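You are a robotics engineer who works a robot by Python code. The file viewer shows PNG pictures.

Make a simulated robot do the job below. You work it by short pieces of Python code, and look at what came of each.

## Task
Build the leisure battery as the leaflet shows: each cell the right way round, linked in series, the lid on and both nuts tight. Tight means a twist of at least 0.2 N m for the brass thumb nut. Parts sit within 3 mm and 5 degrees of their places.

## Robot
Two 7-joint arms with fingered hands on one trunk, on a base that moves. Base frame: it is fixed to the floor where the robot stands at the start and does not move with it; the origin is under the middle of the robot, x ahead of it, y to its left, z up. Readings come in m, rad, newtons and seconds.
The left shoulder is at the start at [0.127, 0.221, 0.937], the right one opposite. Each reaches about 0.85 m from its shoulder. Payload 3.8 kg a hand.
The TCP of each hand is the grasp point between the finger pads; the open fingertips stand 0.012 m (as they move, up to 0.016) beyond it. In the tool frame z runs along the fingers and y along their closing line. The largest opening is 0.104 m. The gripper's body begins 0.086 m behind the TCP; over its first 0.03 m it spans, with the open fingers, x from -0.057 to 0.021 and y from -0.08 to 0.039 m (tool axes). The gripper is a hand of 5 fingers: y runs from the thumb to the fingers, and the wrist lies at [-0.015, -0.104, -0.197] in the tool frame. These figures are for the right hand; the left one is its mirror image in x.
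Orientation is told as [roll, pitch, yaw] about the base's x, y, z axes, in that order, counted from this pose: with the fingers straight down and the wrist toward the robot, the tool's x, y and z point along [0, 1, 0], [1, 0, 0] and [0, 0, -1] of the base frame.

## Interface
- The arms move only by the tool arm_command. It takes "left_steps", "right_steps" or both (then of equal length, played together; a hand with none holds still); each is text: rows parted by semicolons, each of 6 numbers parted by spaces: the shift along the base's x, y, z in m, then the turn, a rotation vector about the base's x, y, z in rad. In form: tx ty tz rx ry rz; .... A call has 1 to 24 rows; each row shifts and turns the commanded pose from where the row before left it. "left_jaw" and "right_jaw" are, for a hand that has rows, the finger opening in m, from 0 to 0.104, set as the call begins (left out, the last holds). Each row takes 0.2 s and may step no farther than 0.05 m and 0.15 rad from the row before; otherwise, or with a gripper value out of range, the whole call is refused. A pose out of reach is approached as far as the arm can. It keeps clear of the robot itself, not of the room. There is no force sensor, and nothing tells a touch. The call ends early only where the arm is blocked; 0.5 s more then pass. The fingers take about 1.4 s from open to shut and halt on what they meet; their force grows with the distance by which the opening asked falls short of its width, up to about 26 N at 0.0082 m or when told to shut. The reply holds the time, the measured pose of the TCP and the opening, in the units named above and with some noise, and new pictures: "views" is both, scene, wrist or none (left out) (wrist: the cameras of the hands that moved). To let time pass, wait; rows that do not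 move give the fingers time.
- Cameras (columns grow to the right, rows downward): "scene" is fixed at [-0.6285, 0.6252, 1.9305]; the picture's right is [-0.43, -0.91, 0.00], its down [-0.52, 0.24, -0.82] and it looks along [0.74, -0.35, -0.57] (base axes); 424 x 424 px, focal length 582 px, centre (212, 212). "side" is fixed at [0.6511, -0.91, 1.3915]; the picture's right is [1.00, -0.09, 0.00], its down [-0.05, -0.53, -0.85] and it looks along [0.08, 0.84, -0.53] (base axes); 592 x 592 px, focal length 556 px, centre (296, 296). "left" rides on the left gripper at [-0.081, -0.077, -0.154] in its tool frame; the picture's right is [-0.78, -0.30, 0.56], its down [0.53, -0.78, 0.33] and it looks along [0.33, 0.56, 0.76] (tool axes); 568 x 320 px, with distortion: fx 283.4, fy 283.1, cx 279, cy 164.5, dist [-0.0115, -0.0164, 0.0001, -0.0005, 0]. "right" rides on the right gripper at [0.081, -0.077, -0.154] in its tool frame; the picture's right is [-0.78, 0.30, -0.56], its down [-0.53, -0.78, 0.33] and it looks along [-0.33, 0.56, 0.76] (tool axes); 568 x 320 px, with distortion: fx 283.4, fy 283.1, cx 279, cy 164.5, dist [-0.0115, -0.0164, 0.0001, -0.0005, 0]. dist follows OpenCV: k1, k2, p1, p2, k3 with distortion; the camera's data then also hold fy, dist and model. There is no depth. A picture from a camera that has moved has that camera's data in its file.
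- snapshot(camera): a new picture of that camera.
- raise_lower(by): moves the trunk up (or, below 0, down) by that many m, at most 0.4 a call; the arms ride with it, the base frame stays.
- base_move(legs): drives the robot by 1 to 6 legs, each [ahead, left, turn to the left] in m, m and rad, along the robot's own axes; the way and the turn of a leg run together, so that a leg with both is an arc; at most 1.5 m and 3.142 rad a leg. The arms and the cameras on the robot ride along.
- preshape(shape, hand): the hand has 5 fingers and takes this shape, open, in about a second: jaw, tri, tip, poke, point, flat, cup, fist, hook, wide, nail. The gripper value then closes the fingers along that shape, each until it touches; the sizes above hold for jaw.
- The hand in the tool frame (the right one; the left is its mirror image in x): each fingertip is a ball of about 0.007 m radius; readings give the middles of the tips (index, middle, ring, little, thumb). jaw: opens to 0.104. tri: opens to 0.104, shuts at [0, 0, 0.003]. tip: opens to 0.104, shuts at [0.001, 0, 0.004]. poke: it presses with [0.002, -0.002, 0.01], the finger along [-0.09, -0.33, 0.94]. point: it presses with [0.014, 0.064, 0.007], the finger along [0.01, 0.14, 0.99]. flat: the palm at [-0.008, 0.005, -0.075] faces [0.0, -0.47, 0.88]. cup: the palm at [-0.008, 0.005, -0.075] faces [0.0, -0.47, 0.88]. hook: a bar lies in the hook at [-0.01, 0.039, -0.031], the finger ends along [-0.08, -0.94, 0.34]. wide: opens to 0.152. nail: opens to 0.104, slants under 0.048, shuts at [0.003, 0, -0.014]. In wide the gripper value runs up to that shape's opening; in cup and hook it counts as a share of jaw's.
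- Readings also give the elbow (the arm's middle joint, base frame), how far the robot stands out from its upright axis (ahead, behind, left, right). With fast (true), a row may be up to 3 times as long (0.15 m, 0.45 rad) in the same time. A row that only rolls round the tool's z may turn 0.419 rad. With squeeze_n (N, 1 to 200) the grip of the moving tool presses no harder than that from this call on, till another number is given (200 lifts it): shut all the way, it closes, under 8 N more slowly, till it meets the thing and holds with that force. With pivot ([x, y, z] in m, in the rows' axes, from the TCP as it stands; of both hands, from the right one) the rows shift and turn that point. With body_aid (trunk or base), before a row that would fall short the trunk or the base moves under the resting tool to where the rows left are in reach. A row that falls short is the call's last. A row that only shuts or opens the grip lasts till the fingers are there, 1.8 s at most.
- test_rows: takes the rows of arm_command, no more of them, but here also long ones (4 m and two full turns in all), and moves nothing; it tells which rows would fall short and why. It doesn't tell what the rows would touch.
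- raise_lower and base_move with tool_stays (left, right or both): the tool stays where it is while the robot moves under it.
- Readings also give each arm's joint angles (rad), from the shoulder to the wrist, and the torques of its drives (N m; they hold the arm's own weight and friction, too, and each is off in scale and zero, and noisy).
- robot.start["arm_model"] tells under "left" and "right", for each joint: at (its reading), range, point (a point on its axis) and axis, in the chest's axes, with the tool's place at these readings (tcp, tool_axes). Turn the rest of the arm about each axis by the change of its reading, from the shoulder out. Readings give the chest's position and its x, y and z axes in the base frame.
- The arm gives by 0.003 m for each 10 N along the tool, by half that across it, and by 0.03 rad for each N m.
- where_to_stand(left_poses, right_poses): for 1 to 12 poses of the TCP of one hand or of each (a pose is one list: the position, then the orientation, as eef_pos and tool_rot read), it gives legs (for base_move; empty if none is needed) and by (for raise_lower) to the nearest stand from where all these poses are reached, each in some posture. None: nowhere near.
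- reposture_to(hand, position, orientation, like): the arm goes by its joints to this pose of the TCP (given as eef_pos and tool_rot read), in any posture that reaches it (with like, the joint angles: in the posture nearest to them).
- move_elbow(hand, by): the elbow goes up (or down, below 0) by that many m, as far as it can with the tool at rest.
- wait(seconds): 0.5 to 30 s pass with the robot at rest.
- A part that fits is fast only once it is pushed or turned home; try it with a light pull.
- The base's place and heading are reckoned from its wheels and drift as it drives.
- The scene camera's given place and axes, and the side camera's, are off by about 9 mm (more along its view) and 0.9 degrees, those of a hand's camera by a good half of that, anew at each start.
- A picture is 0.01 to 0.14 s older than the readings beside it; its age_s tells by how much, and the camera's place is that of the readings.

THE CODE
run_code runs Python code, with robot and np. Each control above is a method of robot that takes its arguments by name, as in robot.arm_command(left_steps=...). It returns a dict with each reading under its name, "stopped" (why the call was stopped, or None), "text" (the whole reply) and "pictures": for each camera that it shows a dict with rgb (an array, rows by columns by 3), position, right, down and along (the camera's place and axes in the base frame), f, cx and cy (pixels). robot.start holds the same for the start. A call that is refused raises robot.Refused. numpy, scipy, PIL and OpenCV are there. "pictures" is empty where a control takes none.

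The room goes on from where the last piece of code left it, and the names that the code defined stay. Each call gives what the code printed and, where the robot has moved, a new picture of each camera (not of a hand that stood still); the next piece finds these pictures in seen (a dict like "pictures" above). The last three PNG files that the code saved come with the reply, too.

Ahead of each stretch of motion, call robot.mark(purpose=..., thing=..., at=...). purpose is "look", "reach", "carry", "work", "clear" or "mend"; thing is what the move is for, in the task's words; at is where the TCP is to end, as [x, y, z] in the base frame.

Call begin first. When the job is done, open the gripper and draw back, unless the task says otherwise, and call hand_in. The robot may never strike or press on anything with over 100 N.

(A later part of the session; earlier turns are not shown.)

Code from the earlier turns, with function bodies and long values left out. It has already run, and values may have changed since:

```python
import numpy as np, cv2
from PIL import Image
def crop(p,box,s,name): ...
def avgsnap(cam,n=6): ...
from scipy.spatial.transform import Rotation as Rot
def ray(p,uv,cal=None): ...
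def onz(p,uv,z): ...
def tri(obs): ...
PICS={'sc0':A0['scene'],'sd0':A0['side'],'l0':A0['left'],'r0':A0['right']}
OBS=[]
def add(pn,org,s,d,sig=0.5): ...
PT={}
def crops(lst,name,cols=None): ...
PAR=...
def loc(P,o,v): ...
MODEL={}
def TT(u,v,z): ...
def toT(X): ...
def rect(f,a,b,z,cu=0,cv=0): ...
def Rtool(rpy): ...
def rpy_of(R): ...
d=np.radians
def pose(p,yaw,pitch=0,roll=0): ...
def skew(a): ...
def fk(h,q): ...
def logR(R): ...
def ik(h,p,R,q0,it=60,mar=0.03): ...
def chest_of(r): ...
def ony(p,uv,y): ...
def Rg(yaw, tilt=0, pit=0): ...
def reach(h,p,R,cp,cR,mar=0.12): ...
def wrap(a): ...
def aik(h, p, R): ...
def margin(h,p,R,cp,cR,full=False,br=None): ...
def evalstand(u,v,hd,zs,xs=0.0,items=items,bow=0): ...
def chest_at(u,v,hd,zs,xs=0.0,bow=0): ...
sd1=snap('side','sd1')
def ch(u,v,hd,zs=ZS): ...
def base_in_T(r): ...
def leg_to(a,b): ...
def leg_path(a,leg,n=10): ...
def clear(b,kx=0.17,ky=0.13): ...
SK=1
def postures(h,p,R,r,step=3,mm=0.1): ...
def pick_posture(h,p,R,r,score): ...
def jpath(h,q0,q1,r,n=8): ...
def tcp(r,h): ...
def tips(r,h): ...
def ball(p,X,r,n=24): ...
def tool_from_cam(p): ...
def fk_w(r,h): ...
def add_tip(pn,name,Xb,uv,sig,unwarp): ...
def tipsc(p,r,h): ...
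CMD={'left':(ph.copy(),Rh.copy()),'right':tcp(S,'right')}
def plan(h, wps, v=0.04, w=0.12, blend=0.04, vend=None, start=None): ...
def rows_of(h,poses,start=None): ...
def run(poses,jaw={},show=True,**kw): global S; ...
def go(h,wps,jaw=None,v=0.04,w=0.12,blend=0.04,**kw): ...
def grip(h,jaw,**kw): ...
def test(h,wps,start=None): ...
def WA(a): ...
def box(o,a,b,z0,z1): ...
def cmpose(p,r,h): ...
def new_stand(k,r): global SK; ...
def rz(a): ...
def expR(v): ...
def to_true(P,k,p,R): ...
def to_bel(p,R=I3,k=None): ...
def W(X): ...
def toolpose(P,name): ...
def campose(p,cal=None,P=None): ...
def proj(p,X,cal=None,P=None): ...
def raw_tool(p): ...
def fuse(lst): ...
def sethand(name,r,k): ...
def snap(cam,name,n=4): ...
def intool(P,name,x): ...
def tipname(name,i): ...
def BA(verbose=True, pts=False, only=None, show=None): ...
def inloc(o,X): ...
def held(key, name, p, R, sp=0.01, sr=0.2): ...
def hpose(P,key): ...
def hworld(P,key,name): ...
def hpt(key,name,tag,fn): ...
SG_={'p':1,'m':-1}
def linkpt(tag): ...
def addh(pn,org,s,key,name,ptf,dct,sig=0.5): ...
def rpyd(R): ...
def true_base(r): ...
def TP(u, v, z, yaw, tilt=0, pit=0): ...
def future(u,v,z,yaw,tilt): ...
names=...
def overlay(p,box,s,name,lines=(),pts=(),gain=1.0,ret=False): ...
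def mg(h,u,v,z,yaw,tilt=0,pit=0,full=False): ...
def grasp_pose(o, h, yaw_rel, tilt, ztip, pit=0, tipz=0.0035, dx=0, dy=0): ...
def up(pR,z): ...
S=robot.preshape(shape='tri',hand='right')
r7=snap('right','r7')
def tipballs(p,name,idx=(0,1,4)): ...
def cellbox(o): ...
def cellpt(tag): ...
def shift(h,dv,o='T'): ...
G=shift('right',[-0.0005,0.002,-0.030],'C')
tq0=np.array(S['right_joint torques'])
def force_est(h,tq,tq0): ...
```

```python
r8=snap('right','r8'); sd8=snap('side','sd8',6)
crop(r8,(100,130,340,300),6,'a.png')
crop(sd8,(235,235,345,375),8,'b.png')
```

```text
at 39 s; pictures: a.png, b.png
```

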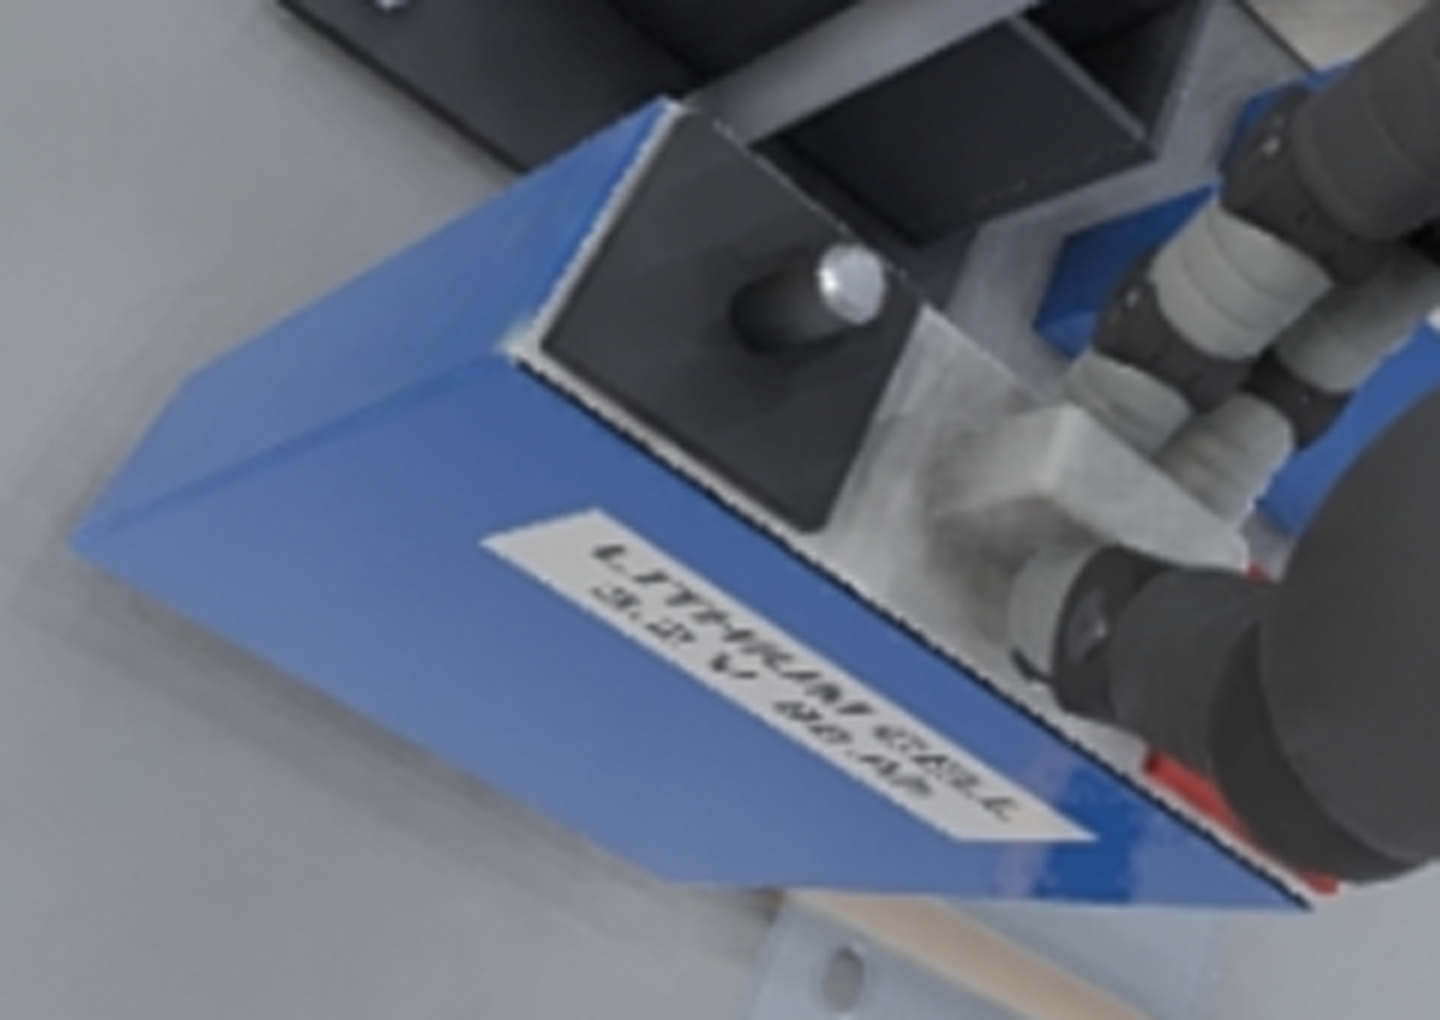

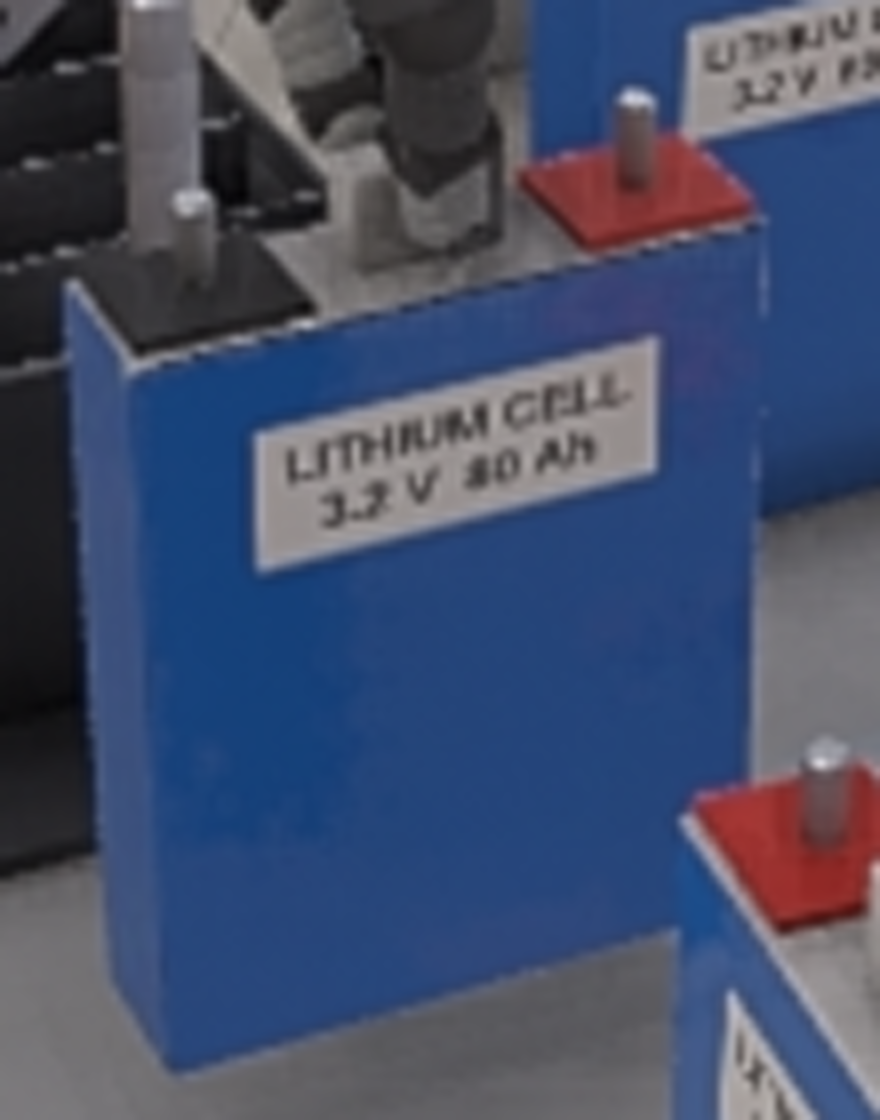

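```python
held('hC','r8',loc(PAR,'C',[0,0,0.04]),rz(PAR['C_a']))
addh('r8',(100,130),6,'hC','r8',cellpt,dict(b=(852,284),tmp=(675,94),tmm=(503,352),omm=(68,543),omp=(190,377),opm=(668,880),tpm=(1318,908),lmm=(479,543),Lmm=(595,508),Lpm=(1101,840),lpm=(958,838),qmp=(925,304),qmm=(825,527)),0.5)
addh('sd8',(235,235),8,'hC','r8',cellpt,dict(b=(192,202),r=(636,99),tmp=(67,285),tmm=(135,370),tpm=(766,219),omm=(176,1078),omp=(112,982),Lmm=(253,436),lmm=(257,576),Lpm=(659,335),lpm=(657,470),qpp=(520,174),Ppp=(683,134)),0.5)
BA(only=['r8','sd8'],show=['hC@'])
def report(key,name):
    p,R=hworld(PAR,key,name); t,Rt=toolpose(PAR,name)
    print('obj in T',toT(p),'rpy in T',rpyd(rz(-PAR['T_a'])@R)); print('tips in obj\n',((t+PICS[name]['tips']@Rt.T-p)@R)[[0,1,4]])
report('hC','r8')
```

```text
hC@0 0.0018(0.0003); hC@1 -0.0016(0.0003); hC@2 -0.0016(0.0005); hC@3 -0.0139(0.0023); hC@4 -0.0026(0.0018); hC@5 -0.0255(0.0027)
res r8 hC_r8_tmp [-1.1389  0.5774]
res r8 hC_r8_tmm [1.264  0.6171]
rms 0.9359455824323539
obj in T [-0.0014 -0.2474  0.0386] rpy in T [-0.8296 -0.1932 -1.4973]
tips in obj
 [[-0.0049  0.0092  0.176 ]
 [ 0.0088  0.0096  0.1782]
 [ 0.0002 -0.0112  0.1789]]
at 39 s; pictures: none, as the robot has not moved
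```

```python
def place(key,u,v,z,yaw=0):
    # believed tool pose that puts the held object's origin at table-frame (u,v,z), level, with this yaw
    p,R=hpose(PAR,key); Ro=rz(PAR['T_a']+d(yaw)); Rt=Ro@R.T
    return to_bel(TT(u,v,z)-Rt@p,Rt)
wp=[place('hC',0,-.242,.245),place('hC',0,-.022,.245),place('hC',0,-.022,.112)]
t=test('right',wp+[place('hC',0,-.022,.006)])
if 'every row' in t:
    robot.mark(purpose='carry',thing='cell',at=place('hC',0,-.022,.006)[0].tolist())
    go('right',wp,v=0.032,blend=0.06)
    print(S['right_fingertips'])
    r9=snap('right','r9'); sd9=snap('side','sd9',6)
def hbox(key,name,a,b,z0,z1):
    p,R=hworld(PAR,key,name); f=lambda u,v,z: p+R@[u,v,z]
    return [rect(f,a,b,z0),rect(f,a,b,z1)]+[[f(sx*a,sy*b,z0),f(sx*a,sy*b,z1)] for sx in(1,-1) for sy in(1,-1)]
def traylines(v): return [(rect(TT,.0715,.0915,.096),(255,255,0)),(rect(TT,.066,.019,.096,0,v),(255,0,0))]
overlay(r9,(40,60,340,320),5,'a.png',lines=hbox('hC','r9',PAR['cl'],PAR['cw'],0,PAR['ch'])+traylines(-.022),pts=[PT[n] for n in names],gain=1.5)
overlay(sd9,(160,130,330,350),6,'b.png',lines=hbox('hC','r9',PAR['cl'],PAR['cw'],0,PAR['ch'])+traylines(-.022),gain=1.5)
report('hC','r9')
```

```text
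every row is in reach
right fingertips at the last pose, as now bent (base frame): [[0.608, 0.032, 0.964], [0.621, 0.037, 0.966], [0.628, 0.025, 1.036], [0.639, 0.028, 1.043], [0.62, 0.014, 0.966]]
right t 43.6 err mm [-2.   2.6  0.2] rot [-0.002 -0.002 -0.005] w 0.0001 q [-0.45, 2.185, 0.627, 2.171, 2.356, -0.672, -0.817] elb [0.5602, -0.3887, 1.3492] tq [10.59, 2.99, 8.87, -3.21, 0.56, 0.69, -0.02]
[[0.0092, -0.0016, 0.0018], [-0.0091, 0.0055, 0.0045], [-0.0251, -0.0047, -0.0653], [-0.0373, -0.0053, -0.0703], [-0.0002, 0.0033, 0.0003]]
obj in T [-0.0004 -0.019   0.1141] rpy in T [-0.155  -0.0485 -0.3377]
tips in obj
 [[-0.0112 -0.0013  0.1772]
 [ 0.0071  0.0063  0.1777]
 [-0.0023  0.0038  0.1803]]
at 44 s; pictures: scene, right, side, a.png, b.png
```

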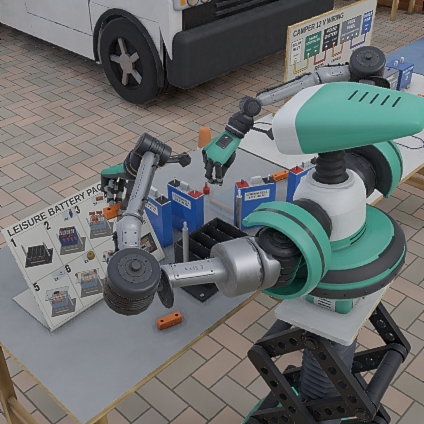

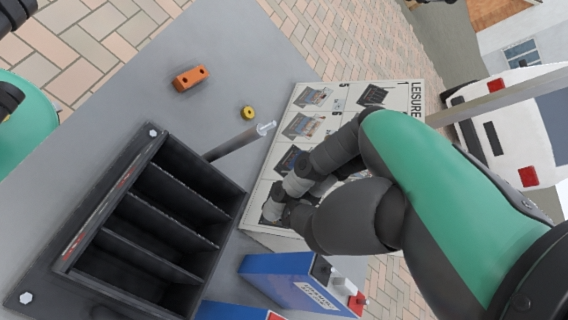

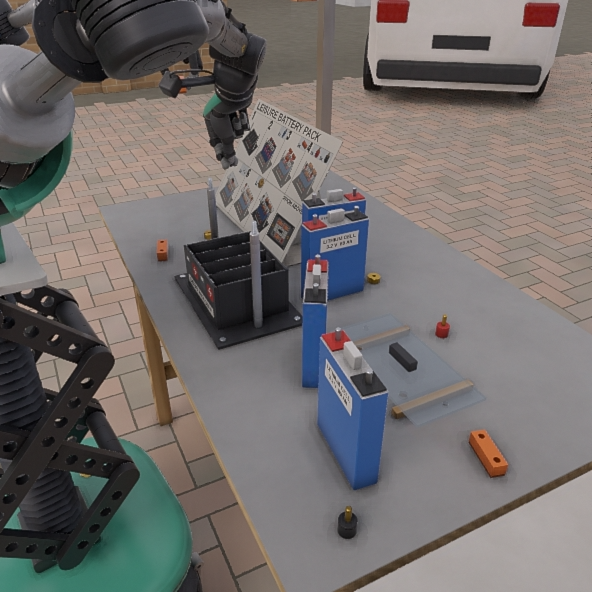

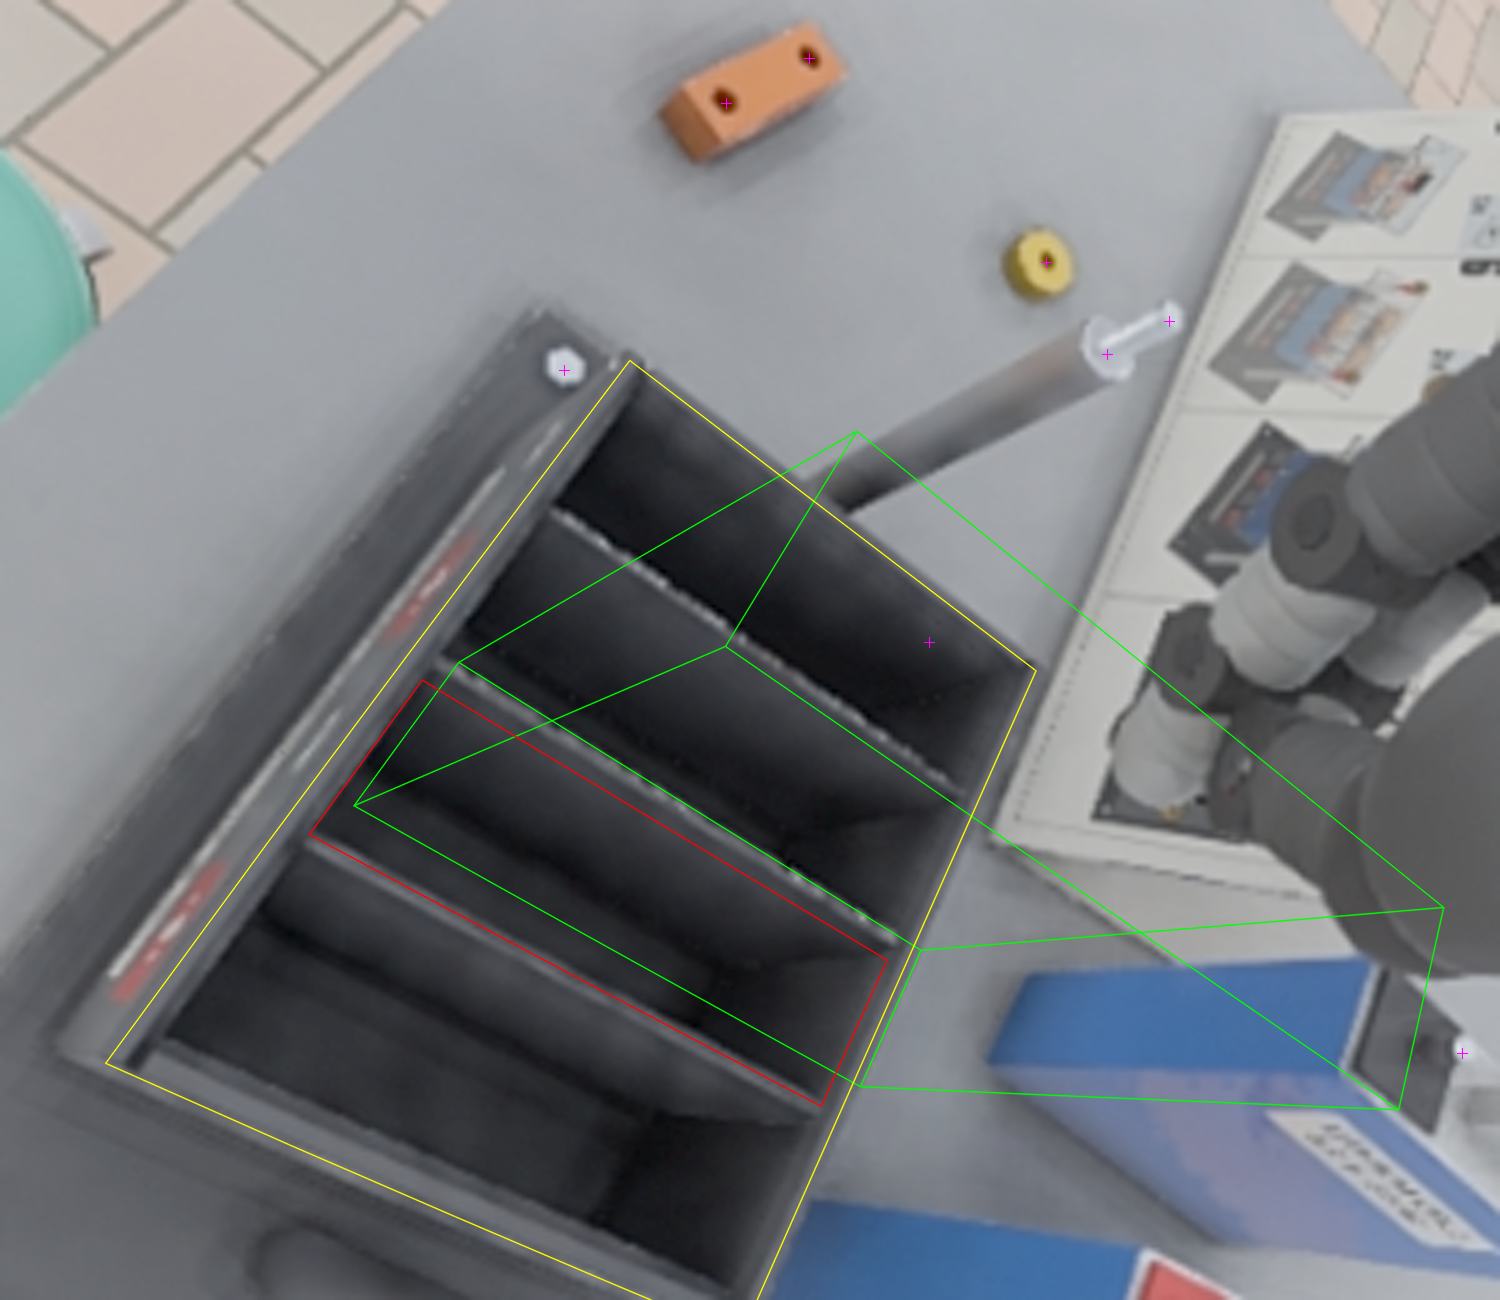

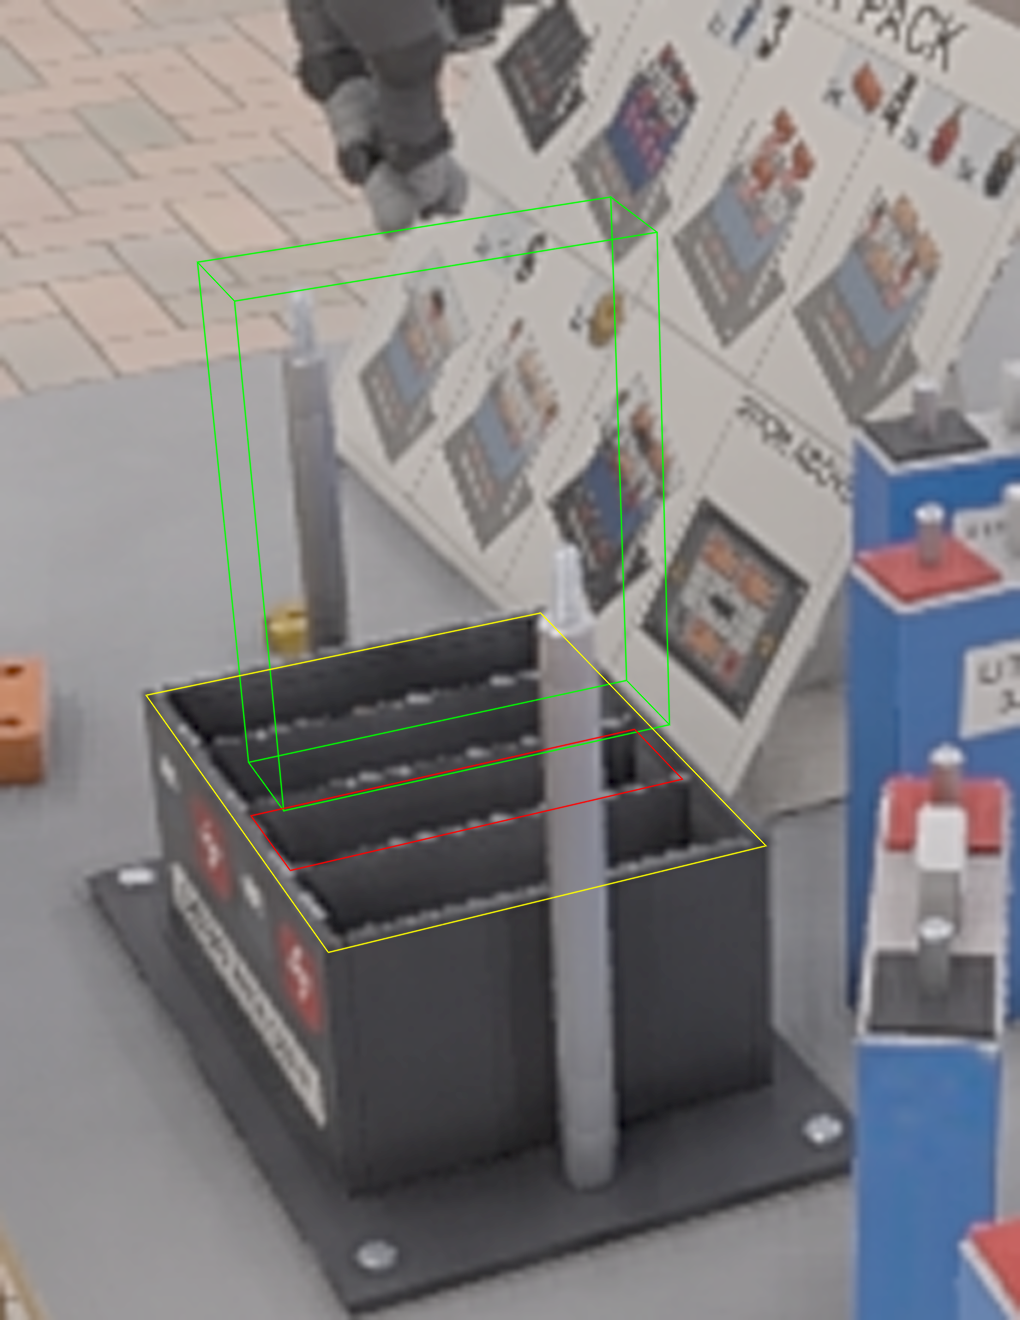

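```python
sc9=snap('scene','sc9',8)
crop(sd9,(285,245,345,395),8,'a.png')
crop(sc9,(220,155,310,235),12,'b.png')
dif=np.abs(sd9['rgb'].astype(int)-sd1['rgb'].astype(int)).max(2)
Image.fromarray(np.clip(dif*4,0,255).astype(np.uint8)).save('c.png')
```

```text
at 44 s; pictures: a.png, b.png, c.png
```

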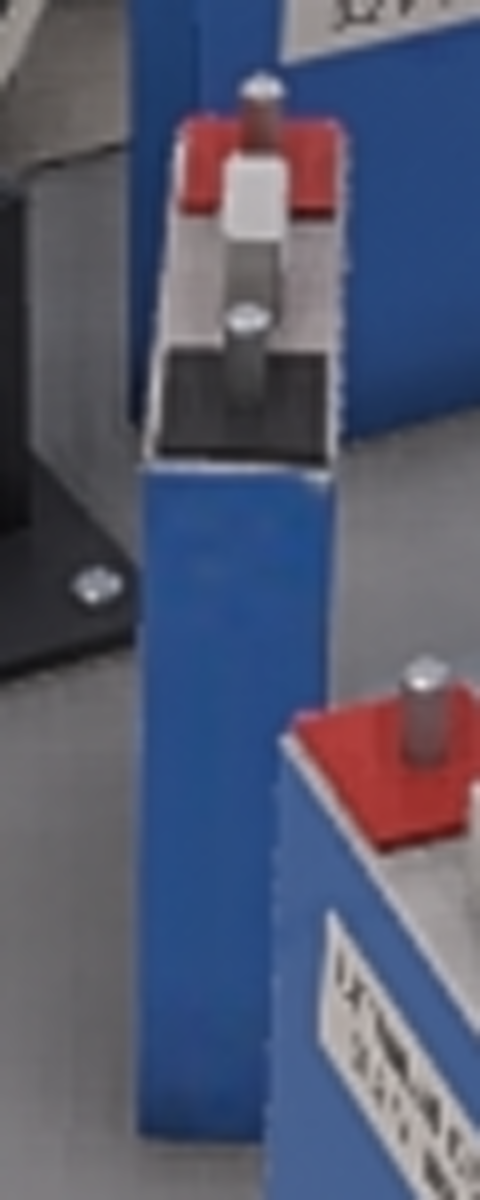

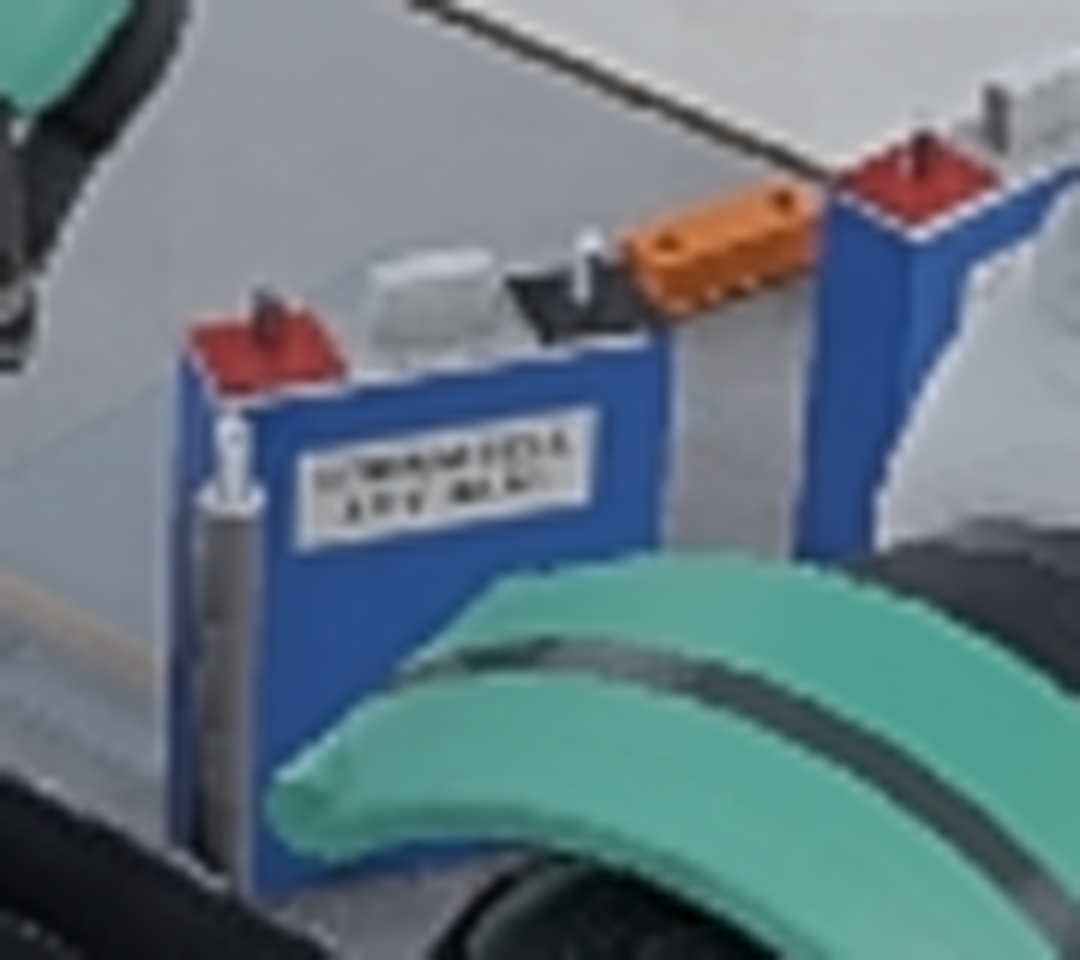

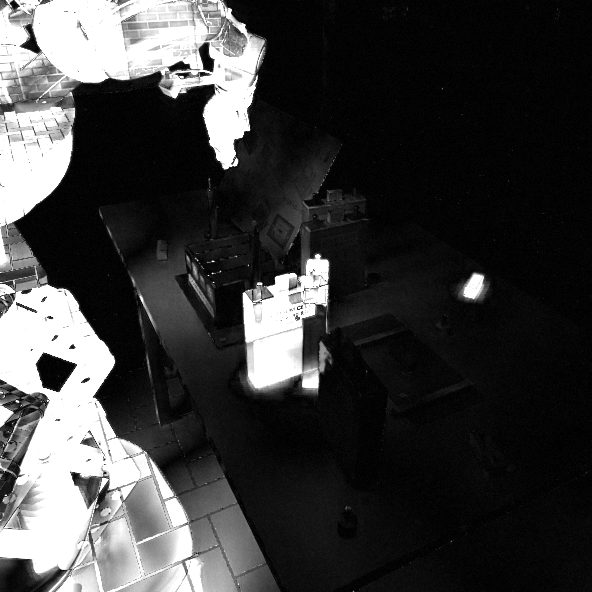

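```python
def new_cell(o,x,y,a):
    PAR.update({o+'_x':x,o+'_y':y,o+'_a':a})
    for t in['r','b']+[t+a+b for t in'togLlPq' for a in'pm' for b in'pm']: MODEL[o+t]=lambda P,o=o,f=cellpt(t): loc(P,o,f(P))
new_cell('E',.735,-.19,d(80))
add('sd9',(285,245),8,dict(Er=(262,88),Eb=(247,318),Etmp=(141,468),Etmm=(334,478),Eomp=(138,1138),EPpp=(182,118),EPpm=(338,120),Eqmp=(165,351),Eqmm=(329,353)),0.5)
add('sc9',(220,155),12,dict(Er=(263,292),Eb=(589,234),ELpp=(297,459),Elpp=(297,552),ELmp=(600,405),Elmp=(592,503),Etpp=(217,402),Eopp=(247,897)),0.6)
add('r9',(40,60),5,dict(bFL=(565,366),L1a=(809,56),L1b=(725,100),nutA=(1048,261),sL=(1109,349),pL=(1170,317)),0.5)
BA(show=['E_','T_','S2_','zt']); zt=PAR['zt']
print(toT(loc(PAR,'E',[0,0,0])),np.degrees(PAR['E_a']-PAR['T_a']))
ex,ey,_=toT(loc(PAR,'E',[0,0,0])); ea=np.degrees(PAR['E_a']-PAR['T_a'])
for y in(ea+90,ea-90,ea,ea-180): print('E',y,[round(mg('right',ex,ey,z,y),2) for z in(.17,.28,.4)])
for y in(-6.3,173.7,83.7): print('D',y,[round(mg('right',-.006,-.443,z,y),2) for z in(.17,.28,.4)])
for y in(0,90,-90,180): print('slots',y,[round(mg('right',0,v,z,y),2) for v in(.066,.022,-.022,-.066) for z in(.16,.28)])
print('front',[round(mg('right',-.085,v,.28,90,t),2) for v in(-.2,-.11,-.02) for t in(0,10)])
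```

```text
zt 0.7806(0.0010); T_x 0.6104(0.0007); T_y 0.0422(0.0007); T_a 21.60deg(0.11); S2_x -0.0021(0.0008); S2_y 0.0018(0.0012); S2_a 0.06deg(0.11); S2_z 0.0002(0.0007); E_x 0.7453(0.0008); E_y -0.1698(0.0008); E_a 81.52deg(0.33)
res sd0 nutA [1.2912 0.1142]
res sc0 Dr [ 0.2317 -1.2621]
res sd0 Comp [0.0143 1.1499]
res r7 Ctmm [0.5232 1.0885]
res r7 Comp [ 1.2664 -0.3153]
res r7 Clpm [-1.2262 -0.0066]
res r8 hC_r8_tmp [-1.0127  0.4726]
res r8 hC_r8_tmm [1.2812 0.6976]
res sc9 Eopp [-3.5267  0.781 ]
rms 0.6640430472129563
[ 0.0473 -0.2468  0.    ] 59.91905525382693
E 149.91905525382694 [np.float64(0.35), np.float64(0.25), np.float64(0.05)]
E -30.080944746173067 [np.float64(0.21), np.float64(0.2), np.float64(0.36)]
E 59.91905525382693 [np.float64(0.58), np.float64(0.57), np.float64(0.66)]
E -120.08094474617306 [np.float64(0.08), np.float64(0.15), np.float64(0.03)]
D -6.3 [np.float64(0.43), np.float64(0.43), np.float64(0.57)]
D 173.7 [np.float64(0.42), np.float64(0.26), np.float64(0.05)]
D 83.7 [np.float64(0.56), np.float64(0.41), np.float64(0.25)]
slots 0 [np.float64(0.34), np.float64(0.33), np.float64(0.24), np.float64(0.22), np.float64(0.15), np.float64(0.14), np.float64(0.08), np.float64(0.07)]
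slots 90 [np.float64(0.56), np.float64(0.55), np.float64(0.51), np.float64(0.5), np.float64(0.47), np.float64(0.46), np.float64(0.46), np.float64(0.45)]
slots -90 [np.float64(0.11), np.float64(0.22), np.float64(0.1), np.float64(0.2), np.float64(0.06), np.float64(0.2), np.float64(0.05), np.float64(0.18)]
slots 180 [np.float64(0.44), np.float64(0.28), np.float64(0.46), np.float64(0.3), np.float64(0.45), np.float64(0.3), np.float64(0.42), np.float64(0.3)]
front [np.float64(0.23), np.float64(0.34), np.float64(0.14), np.float64(0.26), np.float64(0.15), np.float64(0.27)]
at 44 s; pictures: none, as the robot has not moved
```

```python
def tab_pose(o,yaw_rel,tilt=-8,pit=-5,ztip=0.172):
    R=rz(PAR[o+'_a'])@Rg(yaw_rel,tilt,pit)
    return loc(PAR,o,[0,0,ztip])-R@np.array([-0.001,0,0.0038]),R
G=to_bel(*tab_pose('E',90))
wp=[(up(G,0.11)[0]+rz(PAR['T_a'])@np.array([0,0.03,0]),Rot.from_matrix([G[1],G[1],CMD['right'][1]]).mean().as_matrix()),up(G,0.028)]
t=test('right',wp+[G])
if 'every row' in t:
    robot.mark(purpose='mend',thing='dropped cell',at=G[0].tolist())
    S=robot.preshape(shape='jaw',hand='right')
    go('right',wp,jaw=0.034,v=0.04,blend=0.05)
    print(S['right_fingertips'])
    r10=snap('right','r10'); sd10=snap('side','sd10',6)
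    overlay(r10,(90,120,370,320),5,'a.png',lines=tipballs(r10,'r10',range(5)),pts=[PT[n] for n in PT if n[0]=='E' and n[1] in'rbtoLlq'])
    overlay(sd10,(260,190,380,320),8,'b.png',lines=tipballs(sd10,'r10',range(5)))
    print(inloc('E',[intool(PAR,'r10',x) for x in PICS['r10']['tips']]))
```

```text
every row is in reach
right fingertips at the last pose, as now bent (base frame): [[0.743, -0.177, 0.954], [0.738, -0.158, 0.955], [0.754, -0.154, 1.025], [0.757, -0.143, 1.032], [0.739, -0.168, 0.957]]
right t 47.1 err mm [-0.8  0.7 -0.6] rot [ 0.004 -0.001  0.001] w 0.0341 q [-0.979, 2.107, 0.724, 1.368, 2.527, -1.684, -2.421] elb [0.6029, -0.3737, 1.2665] tq [13.27, 3.65, 8.96, -2.21, 0.92, -0.55, -0.01]
[[0.0058, 0.024, 0.0043], [-0.0108, 0.0238, 0.0039], [-0.0264, 0.0239, -0.0003], [-0.0433, 0.0268, -0.0122], [-0.0002, -0.0249, 0.0032]]
[[-0.0061  0.0247  0.2012]
 [ 0.0102  0.0245  0.204 ]
 [ 0.0251  0.0243  0.2104]
 [ 0.04    0.0261  0.2248]
 [ 0.0003 -0.0241  0.1989]]
at 47 s; pictures: scene, right, side, a.png, b.png
```

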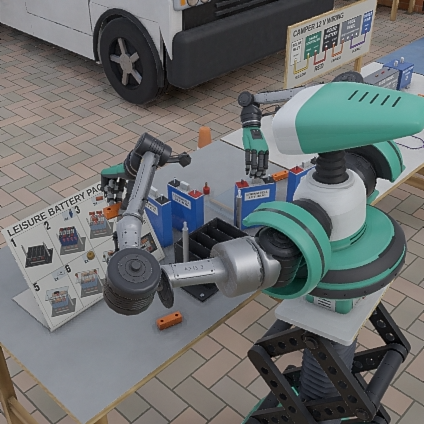

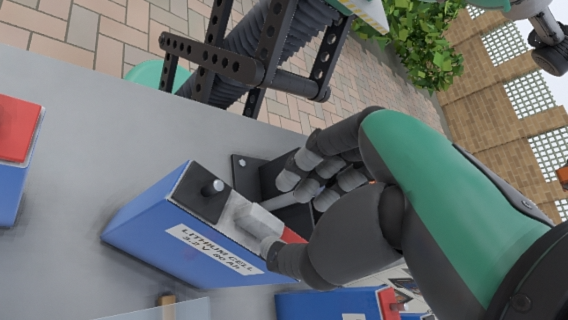

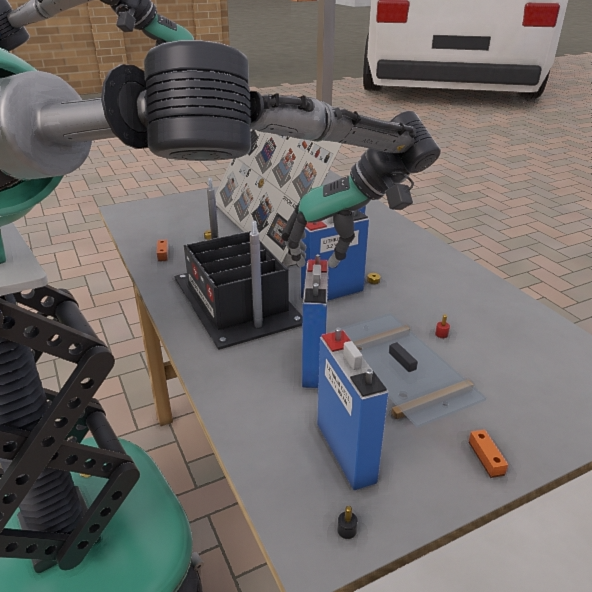

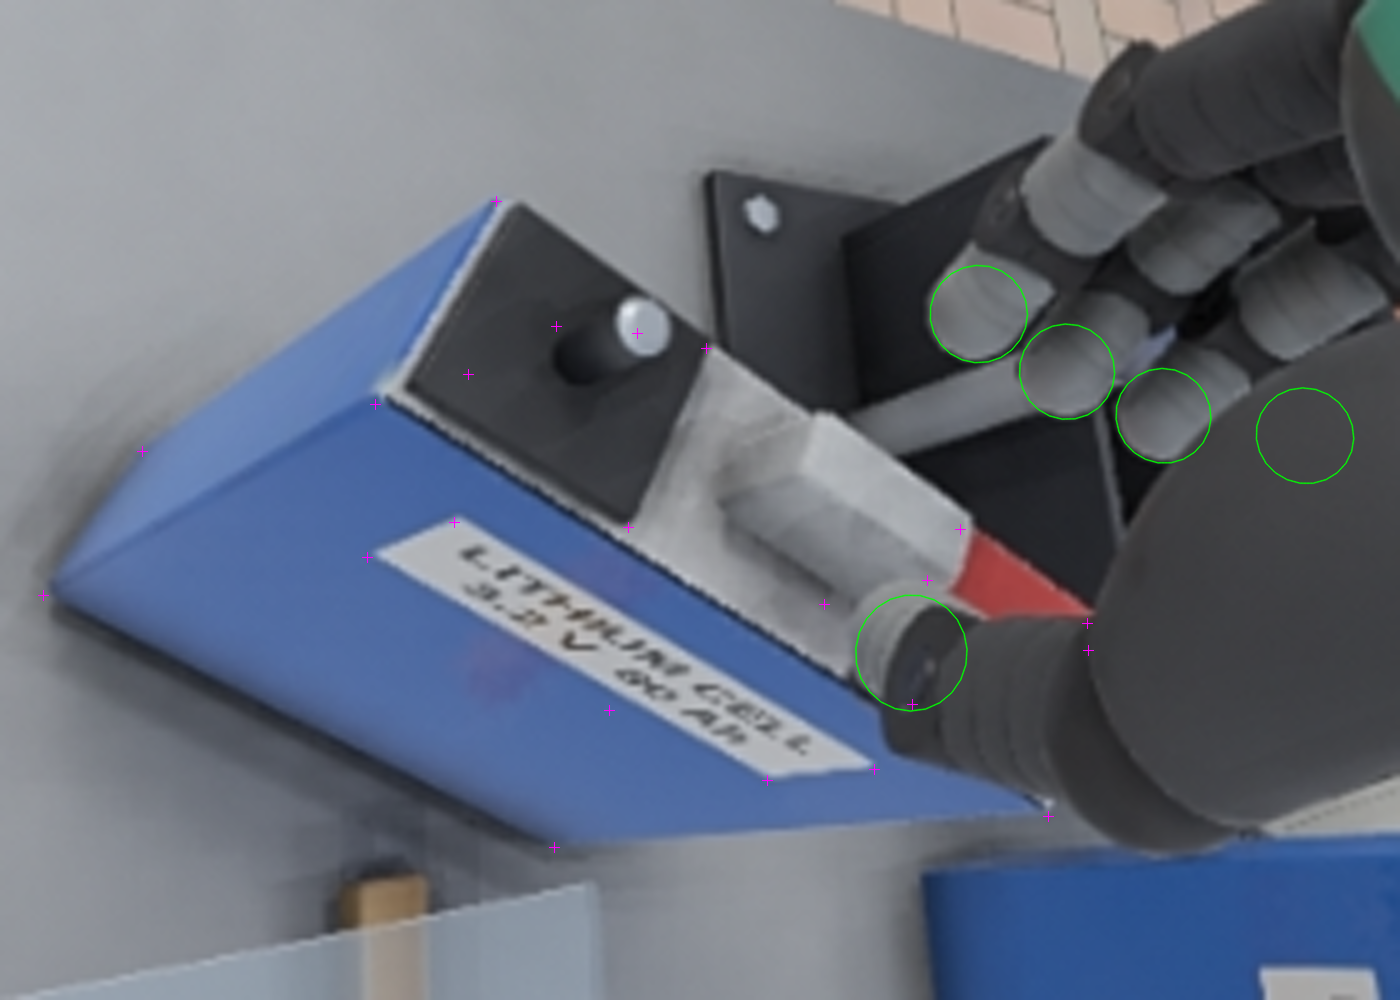

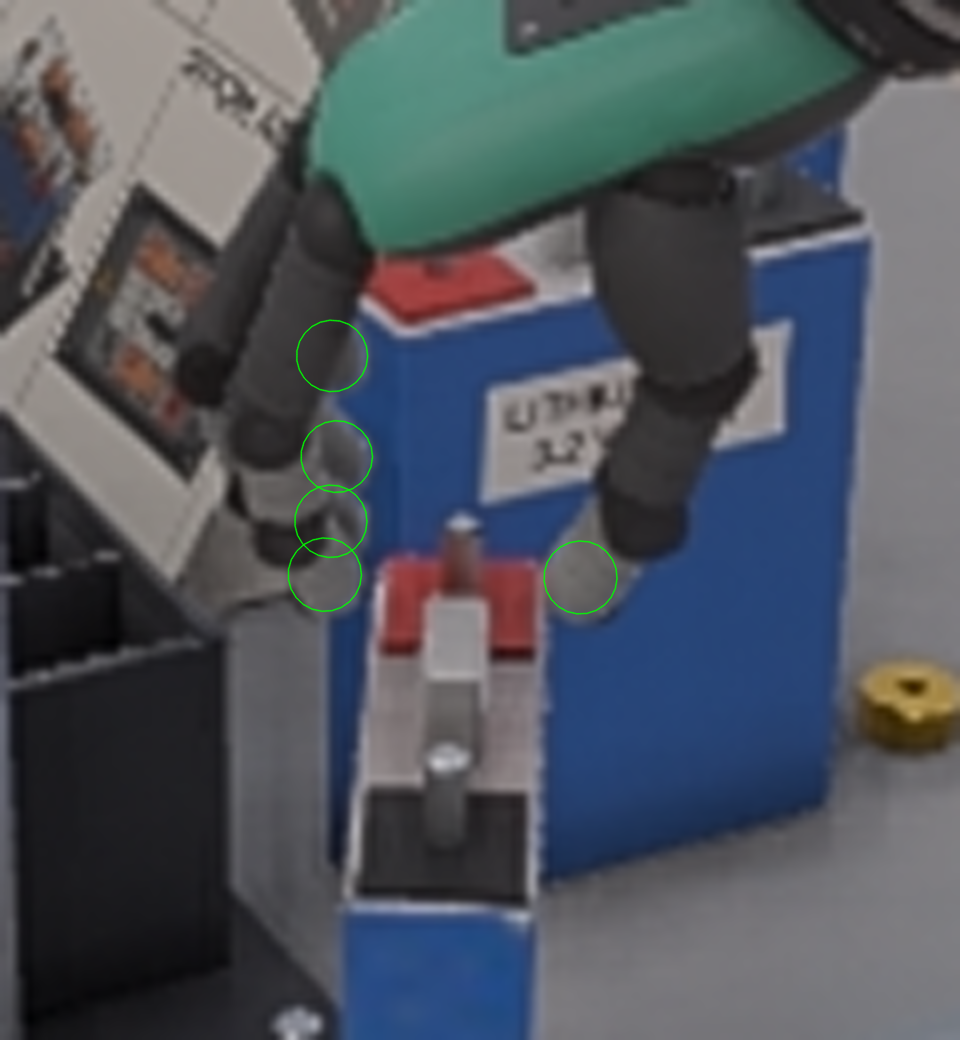

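```python
add('r10',(90,120),5,dict(Eb=(644,326),Etmp=(507,199),Etmm=(379,391),Eomm=(49,587),Elmm=(373,553),ELmm=(456,516),ELpm=(877,765),Elpm=(770,777),Eqmp=(711,345),Eqmm=(634,524),bFR=(761,214)),0.5)
add('r10',(90,120),5,{tipname('r10',0):(979,313),tipname('r10',1):(1068,370),tipname('r10',2):(1162,414)},0.8)
add('sd10',(260,190),8,{tipname('r10',0):(327,578),tipname('r10',4):(584,581)},0.7)
OBS[:]=[o for o in OBS if not(o[0]=='sc9' and o[1]=='Eopp')]
BA(only=['r10','sd10','sd9','sc9'],show=['E_'])
tp=inloc('E',[intool(PAR,'r10',x) for x in PICS['r10']['tips']]); print(tp)
G=shift('right',[-(tp[4,0]+0.0005),-(tp[:2,1].mean()+tp[4,1])/2,0.1728-tp[:2,2].mean()],'E'); print(G[0]-CMD['right'][0])
go('right',[G],v=0.012)
grip('right',0.0)
print(S['right_fingertips']); r11=snap('right','r11'); tq0=np.array(S['right_joint torques'])
robot.mark(purpose='carry',thing='cell',at=up(G,0.012)[0].tolist())
go('right',[up(G,0.012)],v=0.004)
print(S['right_fingertips'],force_est('right',S['right_joint torques'],tq0))
r12=snap('right','r12'); sd12=snap('side','sd12',6)
crops([(r11,(180,130,340,290),5),(r12,(180,130,340,290),5)],'a.png')
crop(r12,(90,130,340,300),6,'b.png')
crop(sd12,(270,210,370,395),6,'c.png')
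```

```text
E_x 0.7453(0.0003); E_y -0.1696(0.0003); E_a 81.16deg(0.19)
res r10 Etmm [0.6107 1.1457]
rms 0.7215148347126362
[[-0.0065  0.024   0.2009]
 [ 0.0099  0.0238  0.2037]
 [ 0.0247  0.0237  0.2101]
 [ 0.0397  0.0256  0.2245]
 [ 0.0002 -0.0248  0.1986]]
[-0.0006 -0.0007 -0.0295]
right t 48.3 err mm [-1.1  0.5  0.6] rot [ 0.003  0.    -0.001] w 0.0342 q [-1.038, 2.112, 0.717, 1.363, 2.52, -1.628, -2.454] elb [0.6072, -0.3765, 1.2607] tq [13.16, 2.55, 8.36, -1.95, 0.94, -0.5, -0.01]
right t 49.7 err mm [-1.5  1.2  1.3] rot [ 0.003  0.    -0.001] w 0.0162 q [-1.037, 2.112, 0.717, 1.363, 2.52, -1.63, -2.454] elb [0.6072, -0.3765, 1.2607] tq [13.1, 2.67, 8.3, -2.5, 0.5, -0.07, -0.03]
[[0.0057, 0.0139, 0.0041], [-0.011, 0.0105, 0.0045], [-0.0264, 0.0057, 0.0009], [-0.0423, 0.0068, -0.0117], [-0.0002, -0.0241, 0.0031]]
right t 51.5 err mm [ 1.1  2.8 -4.2] rot [ 0.001  0.003 -0.002] w 0.0006 q [-1.023, 2.114, 0.721, 1.365, 2.524, -1.644, -2.44] elb [0.6063, -0.3747, 1.2632] tq [17.95, 3.92, 13.22, -2.85, 2.71, -1.58, -0.03]
[[0.0069, 0.008, 0.005], [-0.0102, 0.0066, 0.0067], [-0.0265, 0.0001, 0.0014], [-0.0432, 0.0016, -0.0121], [0.0025, -0.0127, 0.002]] (np.float64(15.032236960567955), array([-1.8733,  2.1567, 14.5836]))
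at 52 s; pictures: scene, right, side, a.png, b.png, c.png
```

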